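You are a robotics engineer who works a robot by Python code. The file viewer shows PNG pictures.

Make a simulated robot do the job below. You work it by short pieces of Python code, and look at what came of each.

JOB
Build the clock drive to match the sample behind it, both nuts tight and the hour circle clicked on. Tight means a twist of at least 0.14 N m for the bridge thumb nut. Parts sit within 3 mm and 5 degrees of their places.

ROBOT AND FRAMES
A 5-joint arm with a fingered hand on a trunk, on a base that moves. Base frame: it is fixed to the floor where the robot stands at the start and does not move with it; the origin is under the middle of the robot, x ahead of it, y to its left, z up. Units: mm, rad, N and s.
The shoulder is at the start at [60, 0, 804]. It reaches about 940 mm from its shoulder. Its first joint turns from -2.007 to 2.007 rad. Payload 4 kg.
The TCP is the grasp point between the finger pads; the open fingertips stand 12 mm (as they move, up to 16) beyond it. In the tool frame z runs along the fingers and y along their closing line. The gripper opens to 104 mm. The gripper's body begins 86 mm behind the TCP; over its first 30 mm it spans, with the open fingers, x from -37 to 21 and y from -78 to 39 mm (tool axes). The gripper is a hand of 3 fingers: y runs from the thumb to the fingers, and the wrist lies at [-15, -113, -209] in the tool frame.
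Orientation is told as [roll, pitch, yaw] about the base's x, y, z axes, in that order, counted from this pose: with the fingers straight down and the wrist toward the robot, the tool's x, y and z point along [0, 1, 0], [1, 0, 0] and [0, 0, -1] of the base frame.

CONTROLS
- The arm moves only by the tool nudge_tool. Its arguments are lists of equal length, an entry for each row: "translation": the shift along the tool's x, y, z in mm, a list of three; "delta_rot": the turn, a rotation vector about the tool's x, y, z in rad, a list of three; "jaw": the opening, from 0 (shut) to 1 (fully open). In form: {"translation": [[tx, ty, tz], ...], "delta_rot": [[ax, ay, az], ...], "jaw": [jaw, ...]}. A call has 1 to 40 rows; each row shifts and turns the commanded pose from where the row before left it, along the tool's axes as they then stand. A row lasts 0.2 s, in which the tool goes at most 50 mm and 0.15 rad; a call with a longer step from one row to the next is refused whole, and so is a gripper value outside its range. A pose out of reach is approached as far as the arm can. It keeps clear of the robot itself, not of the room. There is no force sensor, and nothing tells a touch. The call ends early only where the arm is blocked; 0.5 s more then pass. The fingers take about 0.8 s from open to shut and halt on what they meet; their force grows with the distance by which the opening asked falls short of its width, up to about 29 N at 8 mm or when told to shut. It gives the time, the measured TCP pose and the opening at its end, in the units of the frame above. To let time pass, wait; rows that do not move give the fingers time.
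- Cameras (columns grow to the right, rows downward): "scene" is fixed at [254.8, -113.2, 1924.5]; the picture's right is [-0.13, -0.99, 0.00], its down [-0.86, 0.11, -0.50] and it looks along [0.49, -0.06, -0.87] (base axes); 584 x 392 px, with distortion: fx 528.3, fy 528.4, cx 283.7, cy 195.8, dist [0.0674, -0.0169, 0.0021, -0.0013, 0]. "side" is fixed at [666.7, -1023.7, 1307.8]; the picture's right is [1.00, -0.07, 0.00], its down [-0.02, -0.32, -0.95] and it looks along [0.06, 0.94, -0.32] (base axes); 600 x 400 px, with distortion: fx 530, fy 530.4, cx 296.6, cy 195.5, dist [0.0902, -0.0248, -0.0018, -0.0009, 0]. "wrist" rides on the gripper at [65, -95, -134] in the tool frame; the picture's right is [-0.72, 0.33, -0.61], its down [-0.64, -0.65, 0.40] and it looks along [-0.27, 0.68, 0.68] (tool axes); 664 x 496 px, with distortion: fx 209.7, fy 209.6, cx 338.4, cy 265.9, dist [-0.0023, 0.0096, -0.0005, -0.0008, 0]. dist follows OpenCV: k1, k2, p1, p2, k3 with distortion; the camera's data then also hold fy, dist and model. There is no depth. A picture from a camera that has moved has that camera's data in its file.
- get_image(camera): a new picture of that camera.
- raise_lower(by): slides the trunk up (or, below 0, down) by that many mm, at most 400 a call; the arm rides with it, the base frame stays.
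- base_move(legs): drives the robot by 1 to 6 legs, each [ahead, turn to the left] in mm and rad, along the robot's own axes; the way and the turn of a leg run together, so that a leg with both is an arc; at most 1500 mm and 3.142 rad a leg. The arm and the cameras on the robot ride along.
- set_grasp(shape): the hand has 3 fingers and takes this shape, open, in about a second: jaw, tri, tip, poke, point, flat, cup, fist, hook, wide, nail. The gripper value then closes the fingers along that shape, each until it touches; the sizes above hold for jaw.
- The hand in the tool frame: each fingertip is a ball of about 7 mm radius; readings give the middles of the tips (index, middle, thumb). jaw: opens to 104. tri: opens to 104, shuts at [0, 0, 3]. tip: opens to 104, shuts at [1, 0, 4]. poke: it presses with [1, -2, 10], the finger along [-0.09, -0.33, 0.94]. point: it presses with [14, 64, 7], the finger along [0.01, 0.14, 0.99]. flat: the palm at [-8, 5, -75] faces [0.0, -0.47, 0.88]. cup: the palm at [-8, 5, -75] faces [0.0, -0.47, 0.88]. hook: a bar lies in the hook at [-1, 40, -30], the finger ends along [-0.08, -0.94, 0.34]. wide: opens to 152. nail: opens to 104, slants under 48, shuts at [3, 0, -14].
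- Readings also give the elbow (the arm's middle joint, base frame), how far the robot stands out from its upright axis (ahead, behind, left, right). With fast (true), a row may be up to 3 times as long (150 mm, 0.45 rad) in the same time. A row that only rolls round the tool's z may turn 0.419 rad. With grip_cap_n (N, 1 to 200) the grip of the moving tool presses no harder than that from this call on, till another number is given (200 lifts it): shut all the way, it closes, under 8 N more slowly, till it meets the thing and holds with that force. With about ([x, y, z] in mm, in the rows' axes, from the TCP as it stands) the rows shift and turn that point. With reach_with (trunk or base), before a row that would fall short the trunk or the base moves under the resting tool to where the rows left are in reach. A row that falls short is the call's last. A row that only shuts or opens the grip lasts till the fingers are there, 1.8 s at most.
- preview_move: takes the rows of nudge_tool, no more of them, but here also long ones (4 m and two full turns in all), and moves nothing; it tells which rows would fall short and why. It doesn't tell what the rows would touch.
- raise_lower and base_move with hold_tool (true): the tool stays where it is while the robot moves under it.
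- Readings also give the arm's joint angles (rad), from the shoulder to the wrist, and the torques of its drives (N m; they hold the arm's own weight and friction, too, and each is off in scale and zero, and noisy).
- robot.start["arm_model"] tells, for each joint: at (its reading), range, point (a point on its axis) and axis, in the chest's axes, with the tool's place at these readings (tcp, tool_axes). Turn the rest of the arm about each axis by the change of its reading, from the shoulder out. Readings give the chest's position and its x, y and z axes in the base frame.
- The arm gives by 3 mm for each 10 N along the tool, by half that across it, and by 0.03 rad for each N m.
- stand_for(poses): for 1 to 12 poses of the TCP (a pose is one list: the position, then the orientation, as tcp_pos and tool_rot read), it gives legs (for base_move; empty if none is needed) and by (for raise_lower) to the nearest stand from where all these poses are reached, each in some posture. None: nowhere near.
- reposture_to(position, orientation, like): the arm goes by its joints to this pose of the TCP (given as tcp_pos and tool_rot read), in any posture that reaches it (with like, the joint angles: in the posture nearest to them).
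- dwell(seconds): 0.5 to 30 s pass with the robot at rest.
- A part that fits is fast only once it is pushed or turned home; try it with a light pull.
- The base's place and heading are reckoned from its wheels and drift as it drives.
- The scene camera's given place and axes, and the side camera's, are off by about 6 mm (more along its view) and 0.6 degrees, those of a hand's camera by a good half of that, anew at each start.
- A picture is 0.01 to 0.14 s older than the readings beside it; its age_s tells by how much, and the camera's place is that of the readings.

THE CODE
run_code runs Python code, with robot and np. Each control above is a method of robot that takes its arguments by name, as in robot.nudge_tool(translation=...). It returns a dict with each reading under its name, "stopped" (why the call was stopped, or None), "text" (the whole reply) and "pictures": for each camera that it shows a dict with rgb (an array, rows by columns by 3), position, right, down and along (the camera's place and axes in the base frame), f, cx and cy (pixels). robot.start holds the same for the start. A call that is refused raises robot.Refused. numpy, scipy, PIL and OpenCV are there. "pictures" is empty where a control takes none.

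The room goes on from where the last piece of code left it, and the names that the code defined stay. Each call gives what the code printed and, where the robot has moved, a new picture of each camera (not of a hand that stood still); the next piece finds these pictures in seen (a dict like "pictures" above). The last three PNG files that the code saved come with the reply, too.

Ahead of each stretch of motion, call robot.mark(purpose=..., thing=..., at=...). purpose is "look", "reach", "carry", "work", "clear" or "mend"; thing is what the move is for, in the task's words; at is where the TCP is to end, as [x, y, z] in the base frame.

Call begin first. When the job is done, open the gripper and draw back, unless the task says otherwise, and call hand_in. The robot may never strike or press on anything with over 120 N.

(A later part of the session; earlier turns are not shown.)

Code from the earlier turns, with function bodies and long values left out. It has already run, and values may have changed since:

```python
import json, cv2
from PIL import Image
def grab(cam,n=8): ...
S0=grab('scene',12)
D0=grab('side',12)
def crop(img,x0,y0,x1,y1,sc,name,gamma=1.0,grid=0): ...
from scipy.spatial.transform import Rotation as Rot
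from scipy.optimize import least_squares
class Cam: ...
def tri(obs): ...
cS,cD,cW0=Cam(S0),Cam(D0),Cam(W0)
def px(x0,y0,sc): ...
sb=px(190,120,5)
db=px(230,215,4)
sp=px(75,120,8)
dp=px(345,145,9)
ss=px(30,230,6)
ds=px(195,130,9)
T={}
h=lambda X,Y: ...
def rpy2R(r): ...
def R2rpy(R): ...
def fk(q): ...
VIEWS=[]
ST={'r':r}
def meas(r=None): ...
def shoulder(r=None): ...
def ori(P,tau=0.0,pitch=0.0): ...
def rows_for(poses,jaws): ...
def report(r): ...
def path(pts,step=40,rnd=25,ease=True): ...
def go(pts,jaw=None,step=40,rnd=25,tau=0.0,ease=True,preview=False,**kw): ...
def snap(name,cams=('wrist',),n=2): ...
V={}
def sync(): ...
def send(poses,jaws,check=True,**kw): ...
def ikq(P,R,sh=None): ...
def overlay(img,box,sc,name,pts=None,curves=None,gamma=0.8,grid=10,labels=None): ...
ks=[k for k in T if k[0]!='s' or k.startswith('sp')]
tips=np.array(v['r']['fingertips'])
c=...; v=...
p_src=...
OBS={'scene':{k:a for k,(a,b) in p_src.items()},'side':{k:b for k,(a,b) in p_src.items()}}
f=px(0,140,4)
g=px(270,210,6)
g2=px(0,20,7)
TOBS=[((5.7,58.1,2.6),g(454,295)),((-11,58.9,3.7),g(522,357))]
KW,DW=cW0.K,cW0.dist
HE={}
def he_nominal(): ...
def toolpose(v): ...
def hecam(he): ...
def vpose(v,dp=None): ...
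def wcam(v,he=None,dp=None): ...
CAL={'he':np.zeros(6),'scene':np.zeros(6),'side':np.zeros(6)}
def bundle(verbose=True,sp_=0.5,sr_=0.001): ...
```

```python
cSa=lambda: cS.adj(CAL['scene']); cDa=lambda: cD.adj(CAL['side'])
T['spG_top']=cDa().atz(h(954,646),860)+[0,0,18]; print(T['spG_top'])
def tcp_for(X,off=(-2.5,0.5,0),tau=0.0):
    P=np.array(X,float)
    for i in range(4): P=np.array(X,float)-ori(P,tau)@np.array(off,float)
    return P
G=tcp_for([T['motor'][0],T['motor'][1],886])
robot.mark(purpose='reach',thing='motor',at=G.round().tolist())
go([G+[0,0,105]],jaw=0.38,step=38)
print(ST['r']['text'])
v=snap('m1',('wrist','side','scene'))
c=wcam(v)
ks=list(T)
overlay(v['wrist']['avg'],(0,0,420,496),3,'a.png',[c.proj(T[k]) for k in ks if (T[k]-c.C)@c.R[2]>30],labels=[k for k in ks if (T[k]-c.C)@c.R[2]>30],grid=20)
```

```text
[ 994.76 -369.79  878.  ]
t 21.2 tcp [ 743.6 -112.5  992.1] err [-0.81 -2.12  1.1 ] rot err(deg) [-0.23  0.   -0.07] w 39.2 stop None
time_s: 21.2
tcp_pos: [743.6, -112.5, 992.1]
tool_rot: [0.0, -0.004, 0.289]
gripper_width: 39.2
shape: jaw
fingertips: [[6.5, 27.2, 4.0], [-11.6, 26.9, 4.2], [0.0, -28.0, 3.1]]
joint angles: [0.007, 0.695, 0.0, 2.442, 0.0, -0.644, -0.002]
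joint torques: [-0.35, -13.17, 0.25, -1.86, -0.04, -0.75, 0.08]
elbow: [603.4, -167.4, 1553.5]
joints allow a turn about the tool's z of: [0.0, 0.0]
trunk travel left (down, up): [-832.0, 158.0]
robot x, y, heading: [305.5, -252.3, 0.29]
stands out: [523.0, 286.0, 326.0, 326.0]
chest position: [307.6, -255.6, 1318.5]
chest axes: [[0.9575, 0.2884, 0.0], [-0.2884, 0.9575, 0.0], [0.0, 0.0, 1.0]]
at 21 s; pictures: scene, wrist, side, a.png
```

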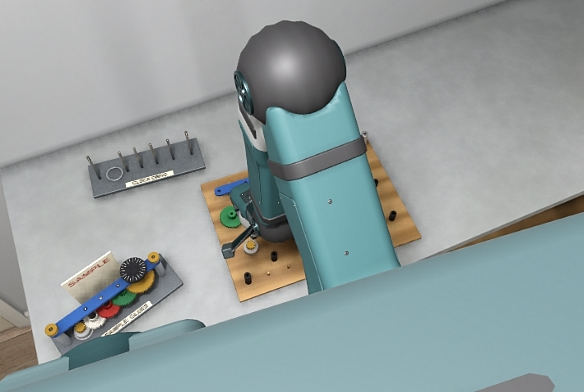

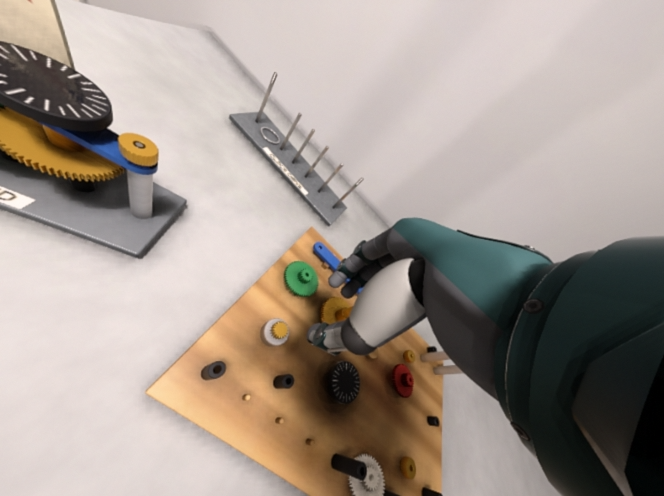

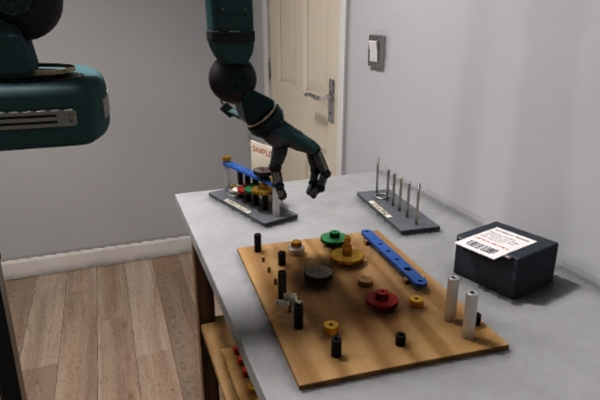

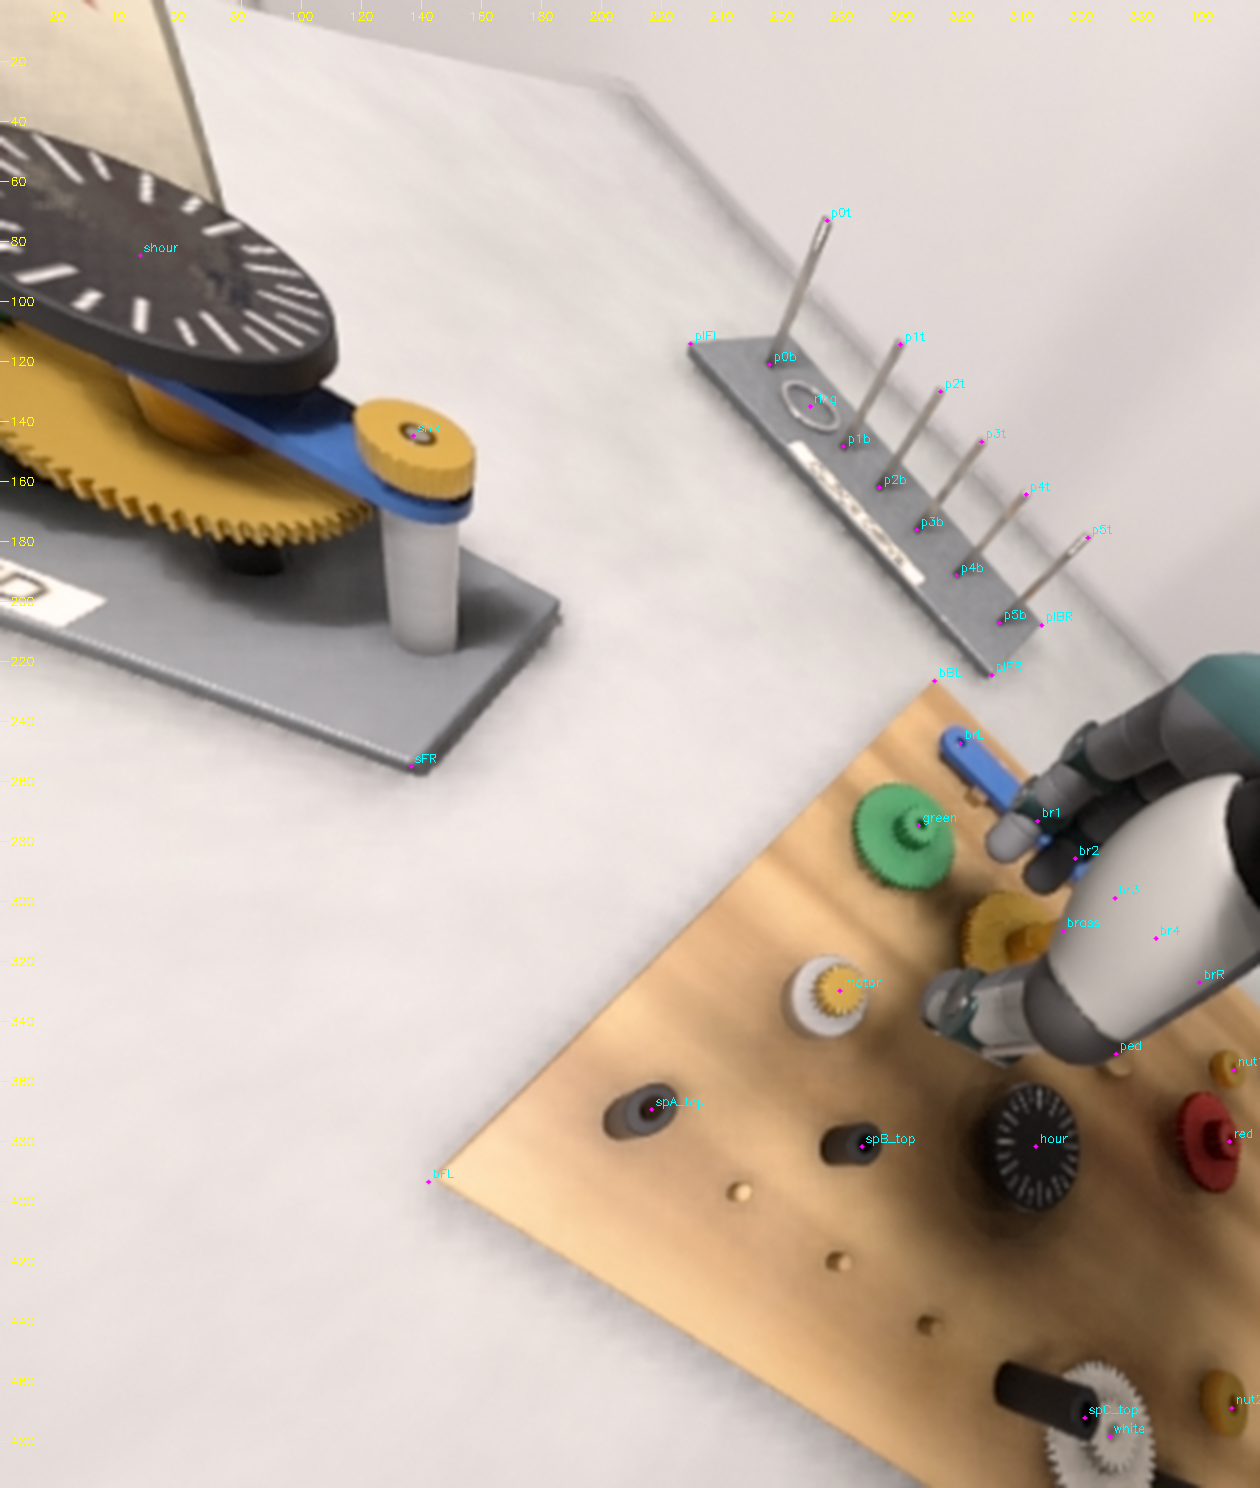

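```python
from scipy.ndimage import map_coordinates, spline_filter
def axR(tx,ty): return Rot.from_rotvec([-ty,tx,0]).as_matrix()   # axis leans by tx toward +x, ty toward +y
def contour(cam,base,Rp,r,z0,z1,kind='sil',ds=1.0):
    """returns angles, height fractions, tangent kind; kind: sil, sides, top, bot, botnear, topfar, topnear"""
    c=Rp.T@(cam.C-base); a0=np.arctan2(c[1],c[0]); be=np.arccos(min(0.999,r/np.hypot(c[0],c[1])))
    pxmm=cam.K[0,0]/np.linalg.norm(c); A=[];Z=[];Kd=[]
    def arc(a,b,z):
        n=max(4,int(abs(b-a)*r*pxmm/ds)); A.extend(np.linspace(a,b,n+2)[1:-1]); Z.extend([z]*n); Kd.extend([0]*n)
    def line(a):
        l=np.linalg.norm(cam.proj(base+Rp@[0,0,z0])-cam.proj(base+Rp@[0,0,z1])); n=max(2,int(l/ds))
        A.extend([a]*n); Z.extend(np.linspace(0,1,n+2)[1:-1]); Kd.extend([1]*n)
    for k in kind.split('+'):
        if k in('sil','botnear'): arc(a0-be,a0+be,0)
        if k in('sil','sides'): line(a0+be)
        if k in('sil','topfar'): arc(a0+be,a0+2*np.pi-be,1)
        if k in('sil','sides'): line(a0-be)
        if k=='sideL': line(a0-be)
        if k=='sideR': line(a0+be)
        if k=='topnear': arc(a0-be,a0+be,1)
        if k=='top': arc(a0,a0+2*np.pi,1)
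        if k=='bot': arc(a0,a0+2*np.pi,0)
    return np.array(A),np.array(Z),np.array(Kd)
def cpts(base,Rp,r,z0,z1,A,Z): return base+np.c_[r*np.cos(A),r*np.sin(A),z0+(z1-z0)*Z]@Rp.T
def cnorm(cam,base,Rp,r,z0,z1,A,Z,Kd):
    p=cam.proj(cpts(base,Rp,r,z0,z1,A,Z)); q=np.where(Kd[:,None]==0,cam.proj(cpts(base,Rp,r,z0,z1,A+1e-3,Z)),cam.proj(cpts(base,Rp,r,z0,z1+1e-9,A,Z+1e-3)))
    t=q-p; n=np.c_[t[:,1],-t[:,0]]; n/=np.linalg.norm(n,axis=1)[:,None]+1e-12
    o=cam.proj(cpts(base,Rp,r+0.05,z0,z1,A,Z))-p
    return p,n*np.where((n*o).sum(1)<0,-1,1)[:,None]
def prof(img,p,n,s):
    xy=p[:,None,:]+s[None,:,None]*n[:,None,:]
    return cv2.remap(img,xy[...,0].astype(np.float32),xy[...,1].astype(np.float32),cv2.INTER_CUBIC,borderMode=cv2.BORDER_REPLICATE).reshape(len(p),len(s),-1)
LUM=np.array([.3,.59,.11])
def find_edges(img,p,n,w,ch):
    s=np.arange(-w-1,w+1.01,0.125); pr=prof(img,p,n,s)
    from scipy.ndimage import gaussian_filter1d
    g=gaussian_filter1d(pr,3.5,axis=1,order=1,mode='nearest')*8
    g=np.linalg.norm(g,axis=2)/1.7 if ch is None else g@np.array(ch)
    gi=g[:,8:-8]; k=gi.argmax(1); ok=(k>0)&(k<gi.shape[1]-1); i=np.arange(len(p)); k=k+8
    a,b,c=g[i,k-1],g[i,k],g[i,k+1]; d=np.where(np.abs(a-2*b+c)>1e-9,0.5*(a-c)/(a-2*b+c-1e-12),0)
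    H,W=img.shape[:2]; ok&=(p[:,0]>2)&(p[:,0]<W-3)&(p[:,1]>2)&(p[:,1]<H-3)
    return s[k]+np.clip(d,-1,1)*0.125,b,ok
def fit(model,x0,views,ws=(2.5,1.5,1.0,1.0),prior=None,gmin=5,show=None,sc=8,verbose=True,gamma=0.7):
    """model(x,i)-> list of (base,Rp,r,z0,z1,kind,ch[,keep]); views: list of (cam or fn(x),img[,maskfn])"""
    x=np.array(x0,float); camof=lambda vw,x: vw[0](x) if callable(vw[0]) else vw[0]
    for w in ws:
        D=[]
        for i,vw in enumerate(views):
            cam=camof(vw,x)
            for j,m in enumerate(model(x,i)):
                A,Z,Kd=contour(cam,*m[:6]); p,n=cnorm(cam,*m[:5],A,Z,Kd)
                s,g,ok=find_edges(vw[1],p,n,w,m[6]); ok&=g>gmin
                if len(vw)>2 and vw[2] is not None: ok&=vw[2](p)
                if len(m)>7 and m[7] is not None: ok&=m[7](p,n,A,Z,cpts(*m[:5],A,Z))
                if ok.sum(): D.append((i,j,A[ok],Z[ok],(p+s[:,None]*n)[ok],n[ok],np.minimum(1,g[ok]/15)))
        def res(x,raw=False):
            out=[]; ms={}; cs={}
            for i,j,A,Z,q,n,wt in D:
                if i not in ms: ms[i]=model(x,i); cs[i]=camof(views[i],x)
                e=((cs[i].proj(cpts(*ms[i][j][:5],A,Z))-q)*n).sum(1); out.append(e if raw else e*wt/0.2)
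            if prior is not None and not raw: out.append((x-np.array(x0))/np.array(prior))
            return np.concatenate(out)
        s=least_squares(res,x,loss='cauchy',f_scale=1.2,x_scale='jac'); x=s.x
    e=res(x,True); J=s.jac; sd=np.sqrt(np.diag(np.linalg.pinv(J.T@J)))*1.7
    if verbose: print('fit',x.round(3).tolist(),'sd',sd.round(3).tolist(),'n',len(e),'med',np.median(np.abs(e)).round(2))
    if show:
        ims=[]
        for i,vw in enumerate(views):
            cam=camof(vw,x); cu=[]; allp=[]
            for m in model(x,i):
                for kk in ({'sil':'botnear+sideR+topfar+sideL','sides':'sideL+sideR'}.get(k,k) for k in m[5].split('+')):
                    for k2 in kk.split('+'):
                        A,Z,Kd=contour(cam,*m[:5],k2); p=cam.proj(cpts(*m[:5],A,Z)); cu.append(p); allp.append(p)
            if not allp: continue
            allp=np.vstack(allp); lo=allp.min(0)-7; hi=allp.max(0)+8
            q=[d[4] for d in D if d[0]==i]
            a=overlay(vw[1],(*lo,*hi),sc,None,None,cu,gamma,grid=0); x0_,y0_=max(int(lo[0]),0),max(int(lo[1]),0)
            for pp in (np.vstack(q) if q else []): cv2.circle(a,(int((pp[0]-x0_+.5)*sc),int((pp[1]-y0_+.5)*sc)),1,(255,0,255),-1)
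            ims.append(a)
        if show is True: GAL.extend(ims)
        else: tile(ims,show)
    return x,sd
GAL=[]
def tile(ims,name,W=1400):
    x=y=hh=0; pos=[]
    for a in ims:
        if x+a.shape[1]>W and x>0: x=0;y+=hh+4;hh=0
        pos.append((x,y)); x+=a.shape[1]+4; hh=max(hh,a.shape[0])
    Wt=max(p[0]+a.shape[1] for p,a in zip(pos,ims)); out=np.zeros((y+hh,Wt,3),np.uint8)
    for (x,y),a in zip(pos,ims): out[y:y+a.shape[0],x:x+a.shape[1]]=a
    Image.fromarray(out).save(name)
v=V['m1']
tile([crop(v['wrist']['avg'],220,60,380,235,7,None,0.9,10)],'a.png')
tile([crop(v['wrist']['avg'],190,235,370,400,7,None,0.7,10)],'b.png')
tile([crop(v['wrist']['avg'],100,110,200,230,9,None,0.7,10)],'c.png')
```

```text
at 21 s; pictures: a.png, b.png, c.png
```

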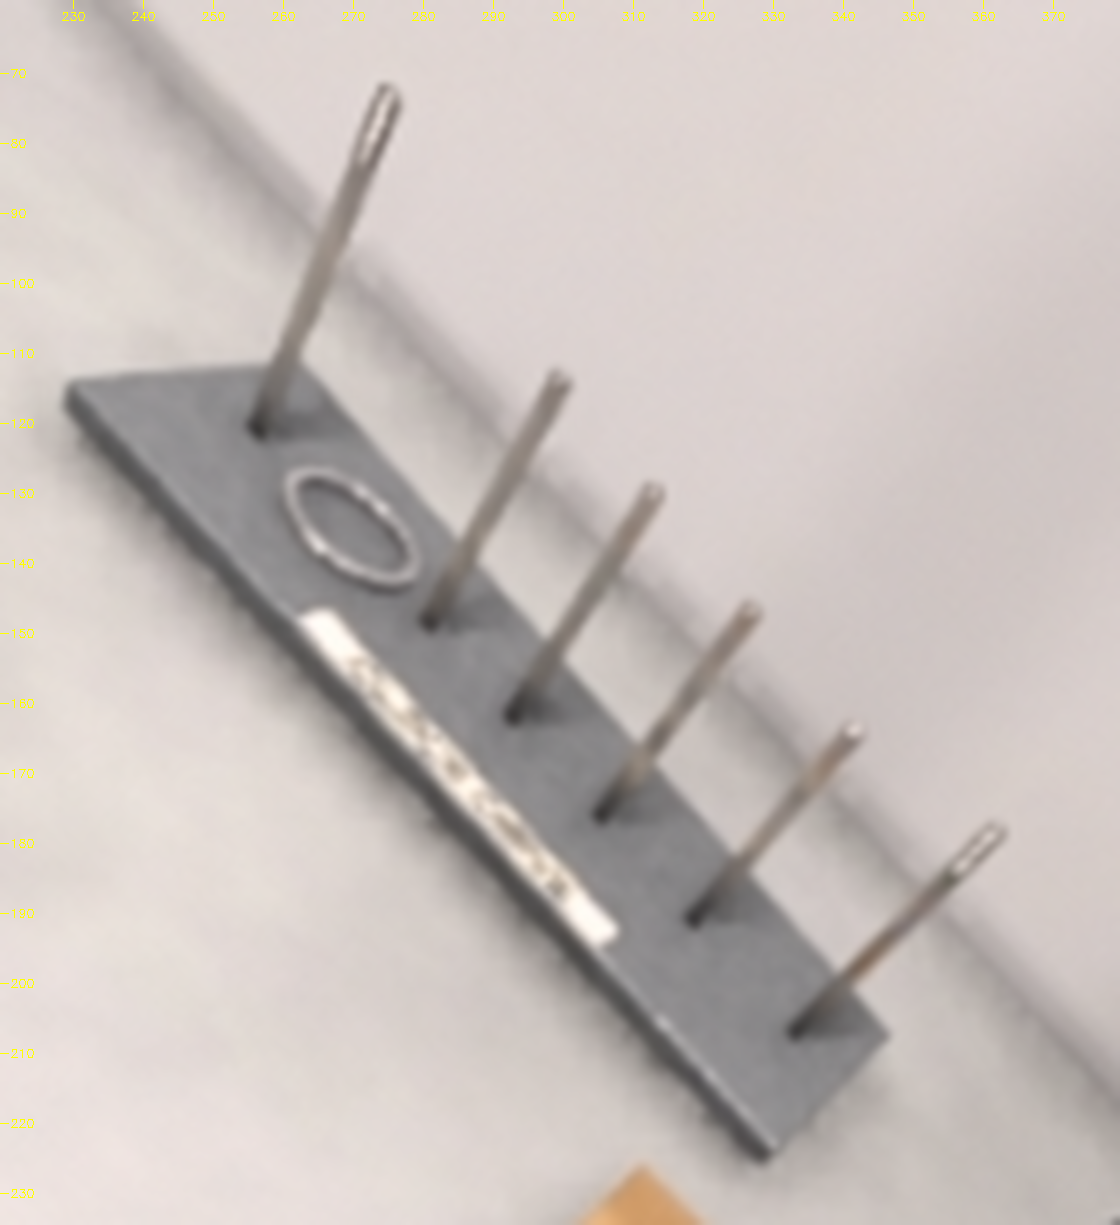

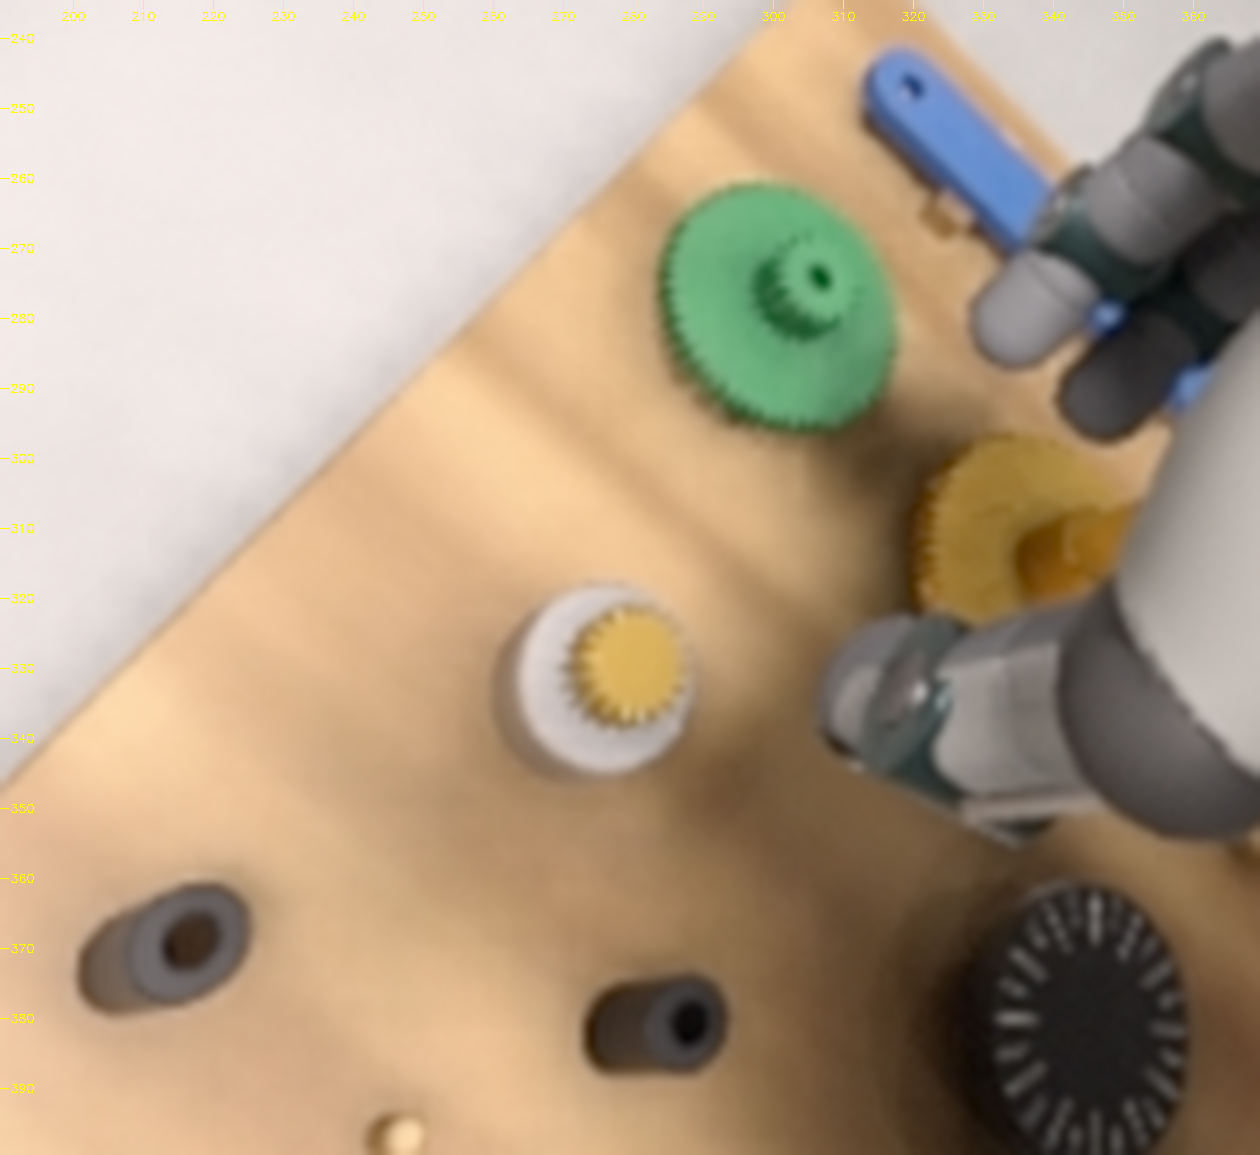

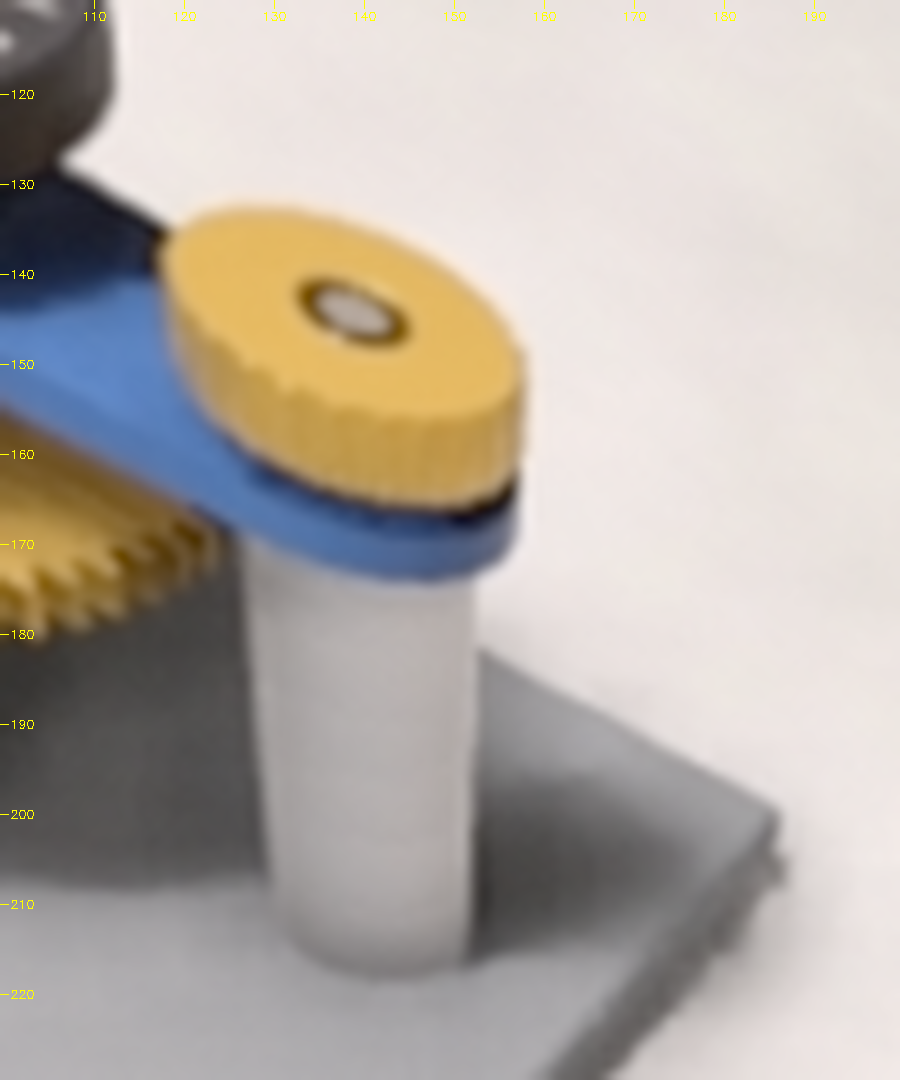

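```python
he_nominal()
a=px(220,60,7); b=px(190,235,7); c_=px(100,110,9); d=px(0,0,3)
OBS['m1']={'p0t':a(389,92),'p1t':a(560,376),'p2t':a(653,489),'p3t':a(750,608),'p4t':a(854,731),'p5t':a(996,830),
'p0b':a(258,430),'p1b':a(430,622),'p2b':a(513,715),'p3b':a(601,814),'p4b':a(693,918),'p5b':a(794,1031),'ring':a(351,528),'plFL':a(68,386),'plBR':a(889,1033),'bBL':a(643,1163),
'brL':b(911,86),'green':b(820,276),'motor':b(632,665),'spA_top':b(192,942),'spB_top':b(688,1023),'snR':c_(354,313),'hour':d(1034,1146),'spC_top':d(1085,1418),'white':d(1111,1437),'nut2':d(1232,1408),'red':d(1230,1141),'nut1':d(1234,1070)}
for k in ('white','nut2','red','nut1','spC_top','hour'): OBS['m1'].pop(k)
OBS['scene'].pop('ped')
TOBS=TOBS[:2]+[((6.5,27.2,4.0),b(1019,318)),((-11.6,26.9,4.2),b(1108,392))]
s=bundle()
for k in ['bFL','bFR','bBL','motor','ring','p0t','p1t','p2t','p3t','p4t','p5t','p0b','p1b','p4b','p5b','snR']: print(k,T[k])
ZB=860.5
I3=np.eye(3)
def vw(n): 
    return (cSa(),S0['avg']) if n=='scene' else (cDa(),D0['avg']) if n=='side' else (wcam(V[n]),V[n]['wrist']['avg'])
SP={}
GAL.clear()
for k,vs,h0 in [('A',['scene','side','m1'],38),('B',['scene','side','b3','m1'],28),('C',['scene','b1','b3','m1'],48),('D',['scene','side','b1','b3'],38),('E',['scene','side','b1'],28),('F',['scene','side','b1','b3','m1'],18)]:
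    X=T['sp%s_top'%k]
    print(k,end=' ')
    x,_=fit(lambda x,i:[(np.r_[x[:2],0],I3,x[4],x[2],x[3],'sil',LUM)],[X[0],X[1],ZB,ZB+h0,6.2],[vw(n) for n in vs],show=True,sc=7)
    SP[k]=x; print('   len',x[3]-x[2])
tile(GAL,'a.png')
```

```text
he [-0.35 -3.52 -2.89] [-0.07 -0.09 -0.22]
scene [11.77 -8.84 -0.06] [ 0.26  0.02 -0.75]
side [12.44 -6.35 -5.5 ] [-0.21  0.36 -0.36]
scene rms 0.19  [('bBL', [-0.0, -0.7])]
side rms 0.13  []
b1 rms 0.12 (array([-0.15,  0.07, -0.02]), array([ 0.01,  0.01, -0.01])) []
b3 rms 0.13 (array([0.06, 0.05, 0.1 ]), array([-0.03, -0.02,  0.06])) []
m1 rms 0.14 (array([ 0.08, -0.11, -0.07]), array([ 0.02,  0.01, -0.03])) []
tips rms 0.51  [[0.7185118976437934, 0.006474028668435494], [0.04089605224032766, -0.14491682076840107], [-0.6658330524177813, -0.5908366437260497], [-0.04356416588643697, 0.870596473359285]]
bFL [630.17 -77.09 864.7 ]
bFR [ 720.88 -485.82  863.68]
bBL [923.47 -12.6  865.01]
motor [ 743.19 -112.12  890.04]
ring [976.73 182.41 872.21]
p0t [970.25 215.34 960.28]
p1t [981.52 152.14 947.76]
p2t [987.74 119.84 947.62]
p3t [994.65  84.71 946.93]
p4t [1000.51   45.31  947.81]
p5t [1008.9     1.75  960.16]
p0b [971.08 216.04 870.12]
p1b [982.16 152.29 870.89]
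p4b [1001.54   45.88  869.98]
p5b [1009.48    2.63  870.24]
snR [713.    79.   960.89]
A fit [670.738, -98.302, 867.404, 901.833, 6.747] sd [0.18, 0.129, 0.396, 0.331, 0.1] n 90 med 0.19
   len 34.42951962109146
B fit [714.21, -158.877, 867.114, 891.473, 6.834] sd [0.084, 0.116, 0.346, 0.313, 0.069] n 101 med 0.13
   len 24.35898939586241
C fit [709.485, -274.376, 866.71, 911.707, 6.674] sd [0.057, 0.083, 0.388, 0.295, 0.044] n 133 med 0.11
   len 44.99745477182046
D fit [728.612, -362.353, 866.908, 902.08, 6.501] sd [0.073, 0.119, 0.274, 0.352, 0.067] n 127 med 0.09
   len 35.172499721944405
E fit [773.766, -432.082, 866.767, 889.932, 6.64] sd [0.088, 0.162, 0.301, 0.394, 0.081] n 80 med 0.08
   len 23.164924357532072
F fit [865.32, -413.7, 866.497, 880.966, 6.746] sd [0.091, 0.133, 0.253, 0.316, 0.083] n 100 med 0.08
   len 14.469784897570548
at 21 s; pictures: a.png
```

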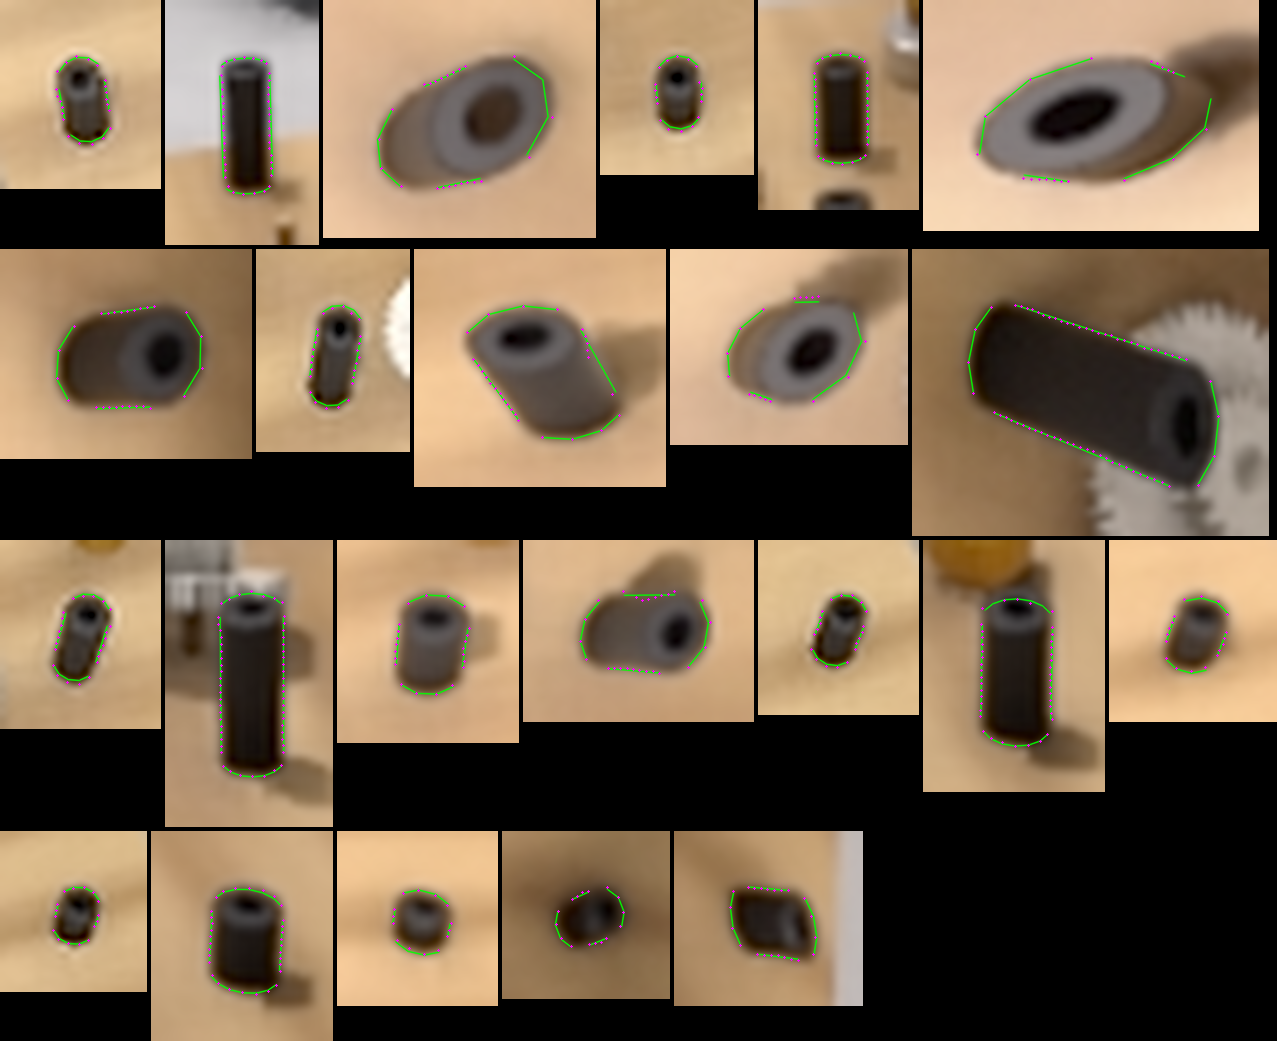

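```python
import inspect
def contour(cam,base,Rp,r,z0,z1,kind='sil',ds=1.0):
    c=Rp.T@(cam.C-base)-[0,0,(z0+z1)/2]; a0=np.arctan2(c[1],c[0]); be=np.arccos(min(0.999,r/np.hypot(c[0],c[1])))
    pxmm=cam.K[0,0]/np.linalg.norm(c); A=[];Z=[];Kd=[]
    def arc(a,b,z):
        n=max(5,int(abs(b-a)*r*pxmm/ds)); A.extend(np.linspace(a,b,n+2)[1:-1]); Z.extend([z]*n); Kd.extend([0]*n)
    def line(a):
        l=np.linalg.norm(cam.proj(base+Rp@[0,0,z0])-cam.proj(base+Rp@[0,0,z1])); n=max(2,int(l/ds))
        A.extend([a]*n); Z.extend(np.linspace(0,1,n+2)[1:-1]); Kd.extend([1]*n)
    for k in kind.split('+'):
        if k in('sil','botnear'): arc(a0-be,a0+be,0)
        if k in('sil','sides'): line(a0+be)
        if k in('sil','topfar'): arc(a0+be,a0+2*np.pi-be,1)
        if k in('sil','sides'): line(a0-be)
        if k=='sideL': line(a0-be)
        if k=='sideR': line(a0+be)
        if k=='topnear': arc(a0-be,a0+be,1)
        if k=='top': arc(a0,a0+2*np.pi,1)
        if k=='bot': arc(a0,a0+2*np.pi,0)
    return np.array(A),np.array(Z),np.array(Kd)
G=tcp_for([T['motor'][0],T['motor'][1],890])
go([G+[0,0,32]],step=25)
v=snap('m2',('wrist','side'))
c=wcam(v); P,R=vpose(v); tips=[P+R@t for t in np.array(v['r']['fingertips'])]
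overlay(v['wrist']['avg'],(200,230,390,420),6,'a.png',[c.proj(t) for t in tips]+[c.proj(T[k]) for k in ['motor','spA_top','spB_top','green','brL','hour']],gamma=0.7)
c=cDa()
overlay(v['side']['avg'],(265,170,345,265),10,'b.png',[c.proj(t) for t in tips]+[c.proj(T['motor'])],gamma=0.6)
overlay(v['wrist']['avg'],(0,0,400,230),3,'c.png',[wcam(v).proj(T[k]) for k in T if (T[k]-wcam(v).C)@wcam(v).R[2]>30],gamma=0.8,grid=20)
print(v['r']['fingertips'])
```

```text
t 22.6 tcp [ 742.  -110.   921.3] err [ 0.   -0.13 -0.7 ] rot err(deg) [-0.23  0.11  0.1 ] w 39.2 stop None
[[6.5, 27.2, 4.0], [-11.6, 26.9, 4.2], [0.0, -28.0, 3.1]]
at 23 s; pictures: scene, wrist, side, a.png, b.png, c.png
```

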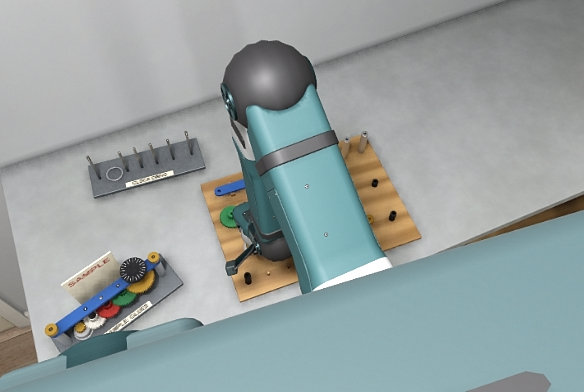

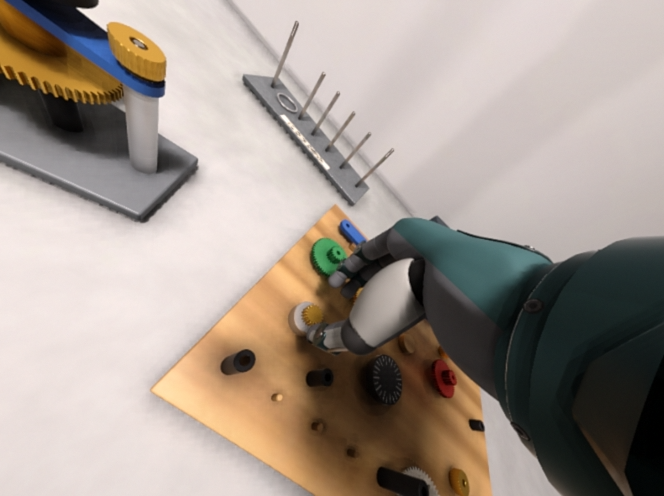

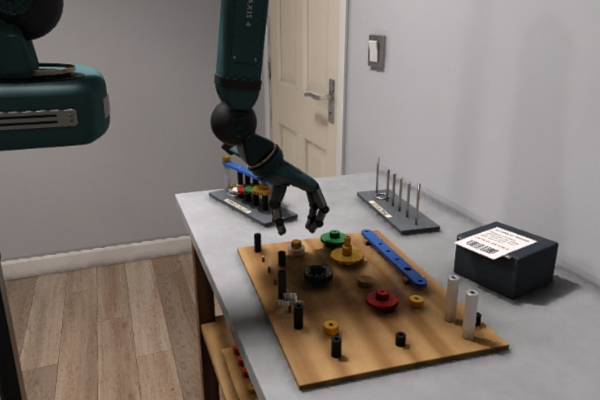

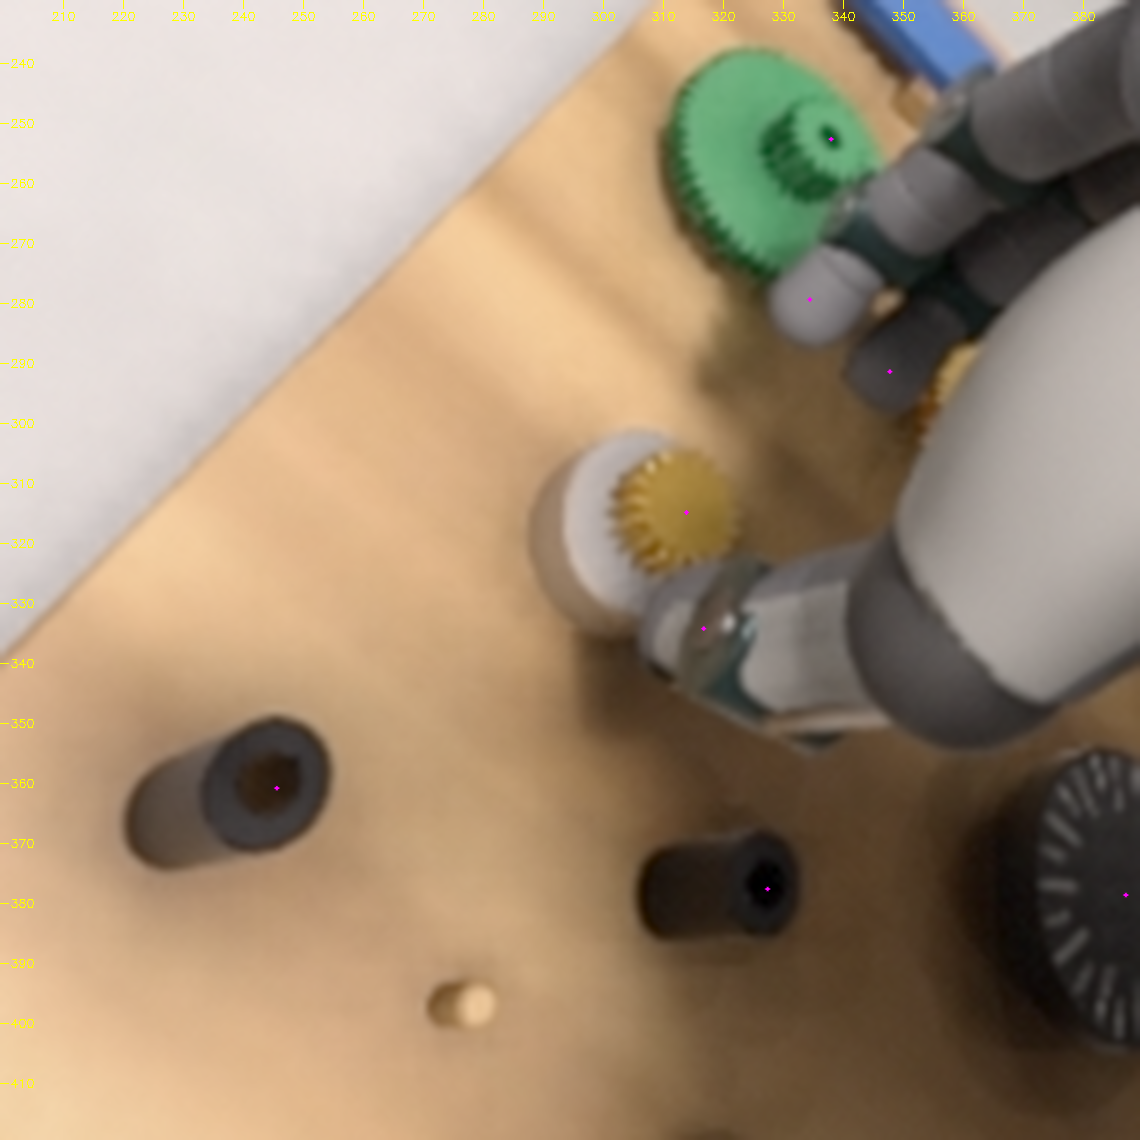

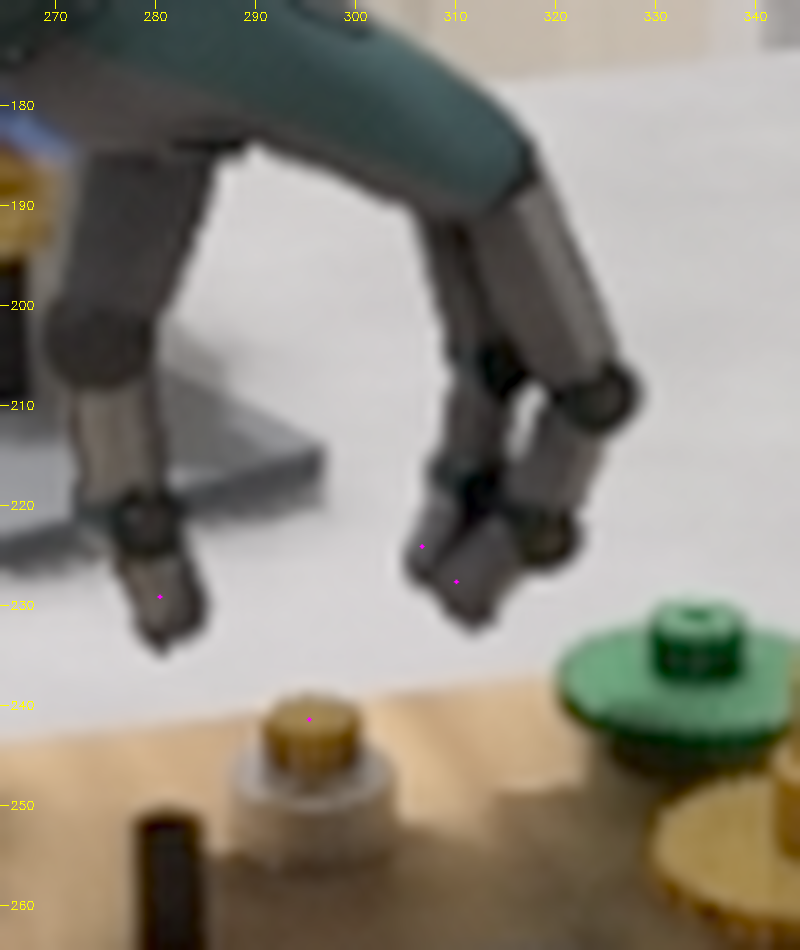

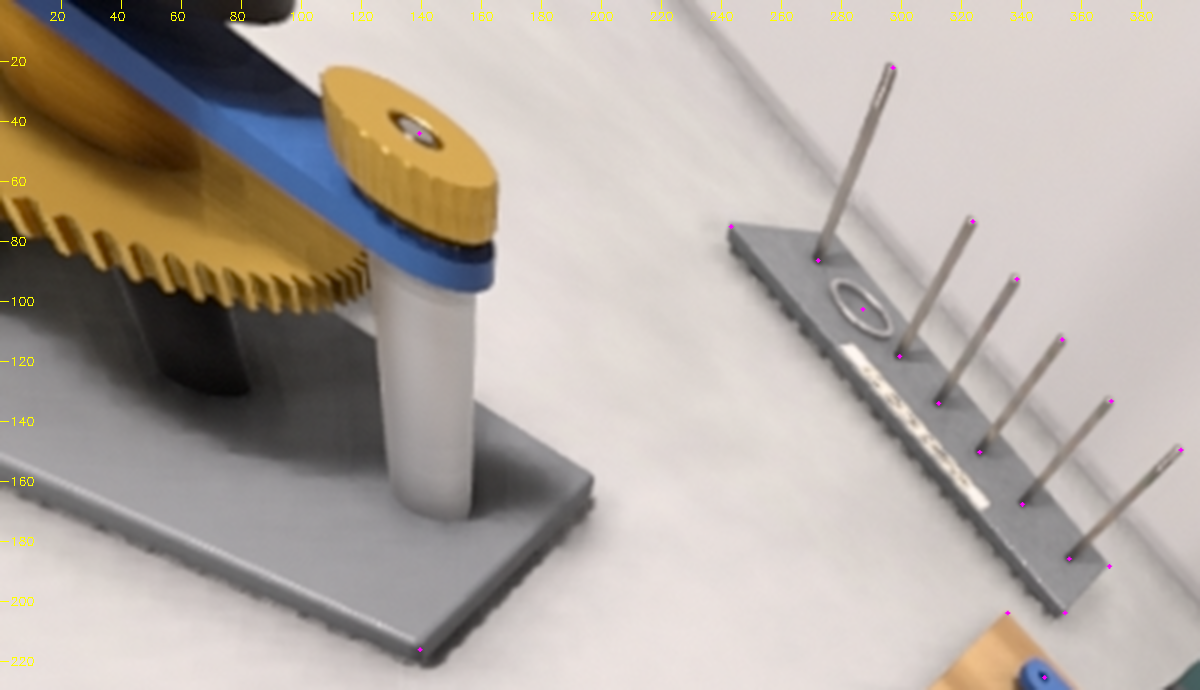

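```python
he_nominal()
v=V['m2']
tile([crop(v['wrist']['avg'],235,10,405,215,6,None,0.9,10)],'a.png')
ims=[]
for n,box in [('m2',(270,210,325,240)),('m1',(270,175,330,208)),('b3',(288,155,320,185)),('b3',(368,155,400,190)),('b0',(98,88,128,118)),('b0',(140,105,185,137))]:
    v=V[n]; P,R=vpose(v); c=cDa(); cu=[]
    for t in np.array(v['r']['fingertips']):
        X=P+R@t; p=c.proj(X); rr=7*530/((X-c.C)@c.R[2]); a=np.linspace(0,6.3,30); cu.append(p+rr*np.c_[np.cos(a),np.sin(a)])
    ims.append(overlay(v['side']['avg'],box,12,None,None,cu,0.55,grid=5))
tile(ims,'b.png')
```

```text
at 23 s; pictures: a.png, b.png
```

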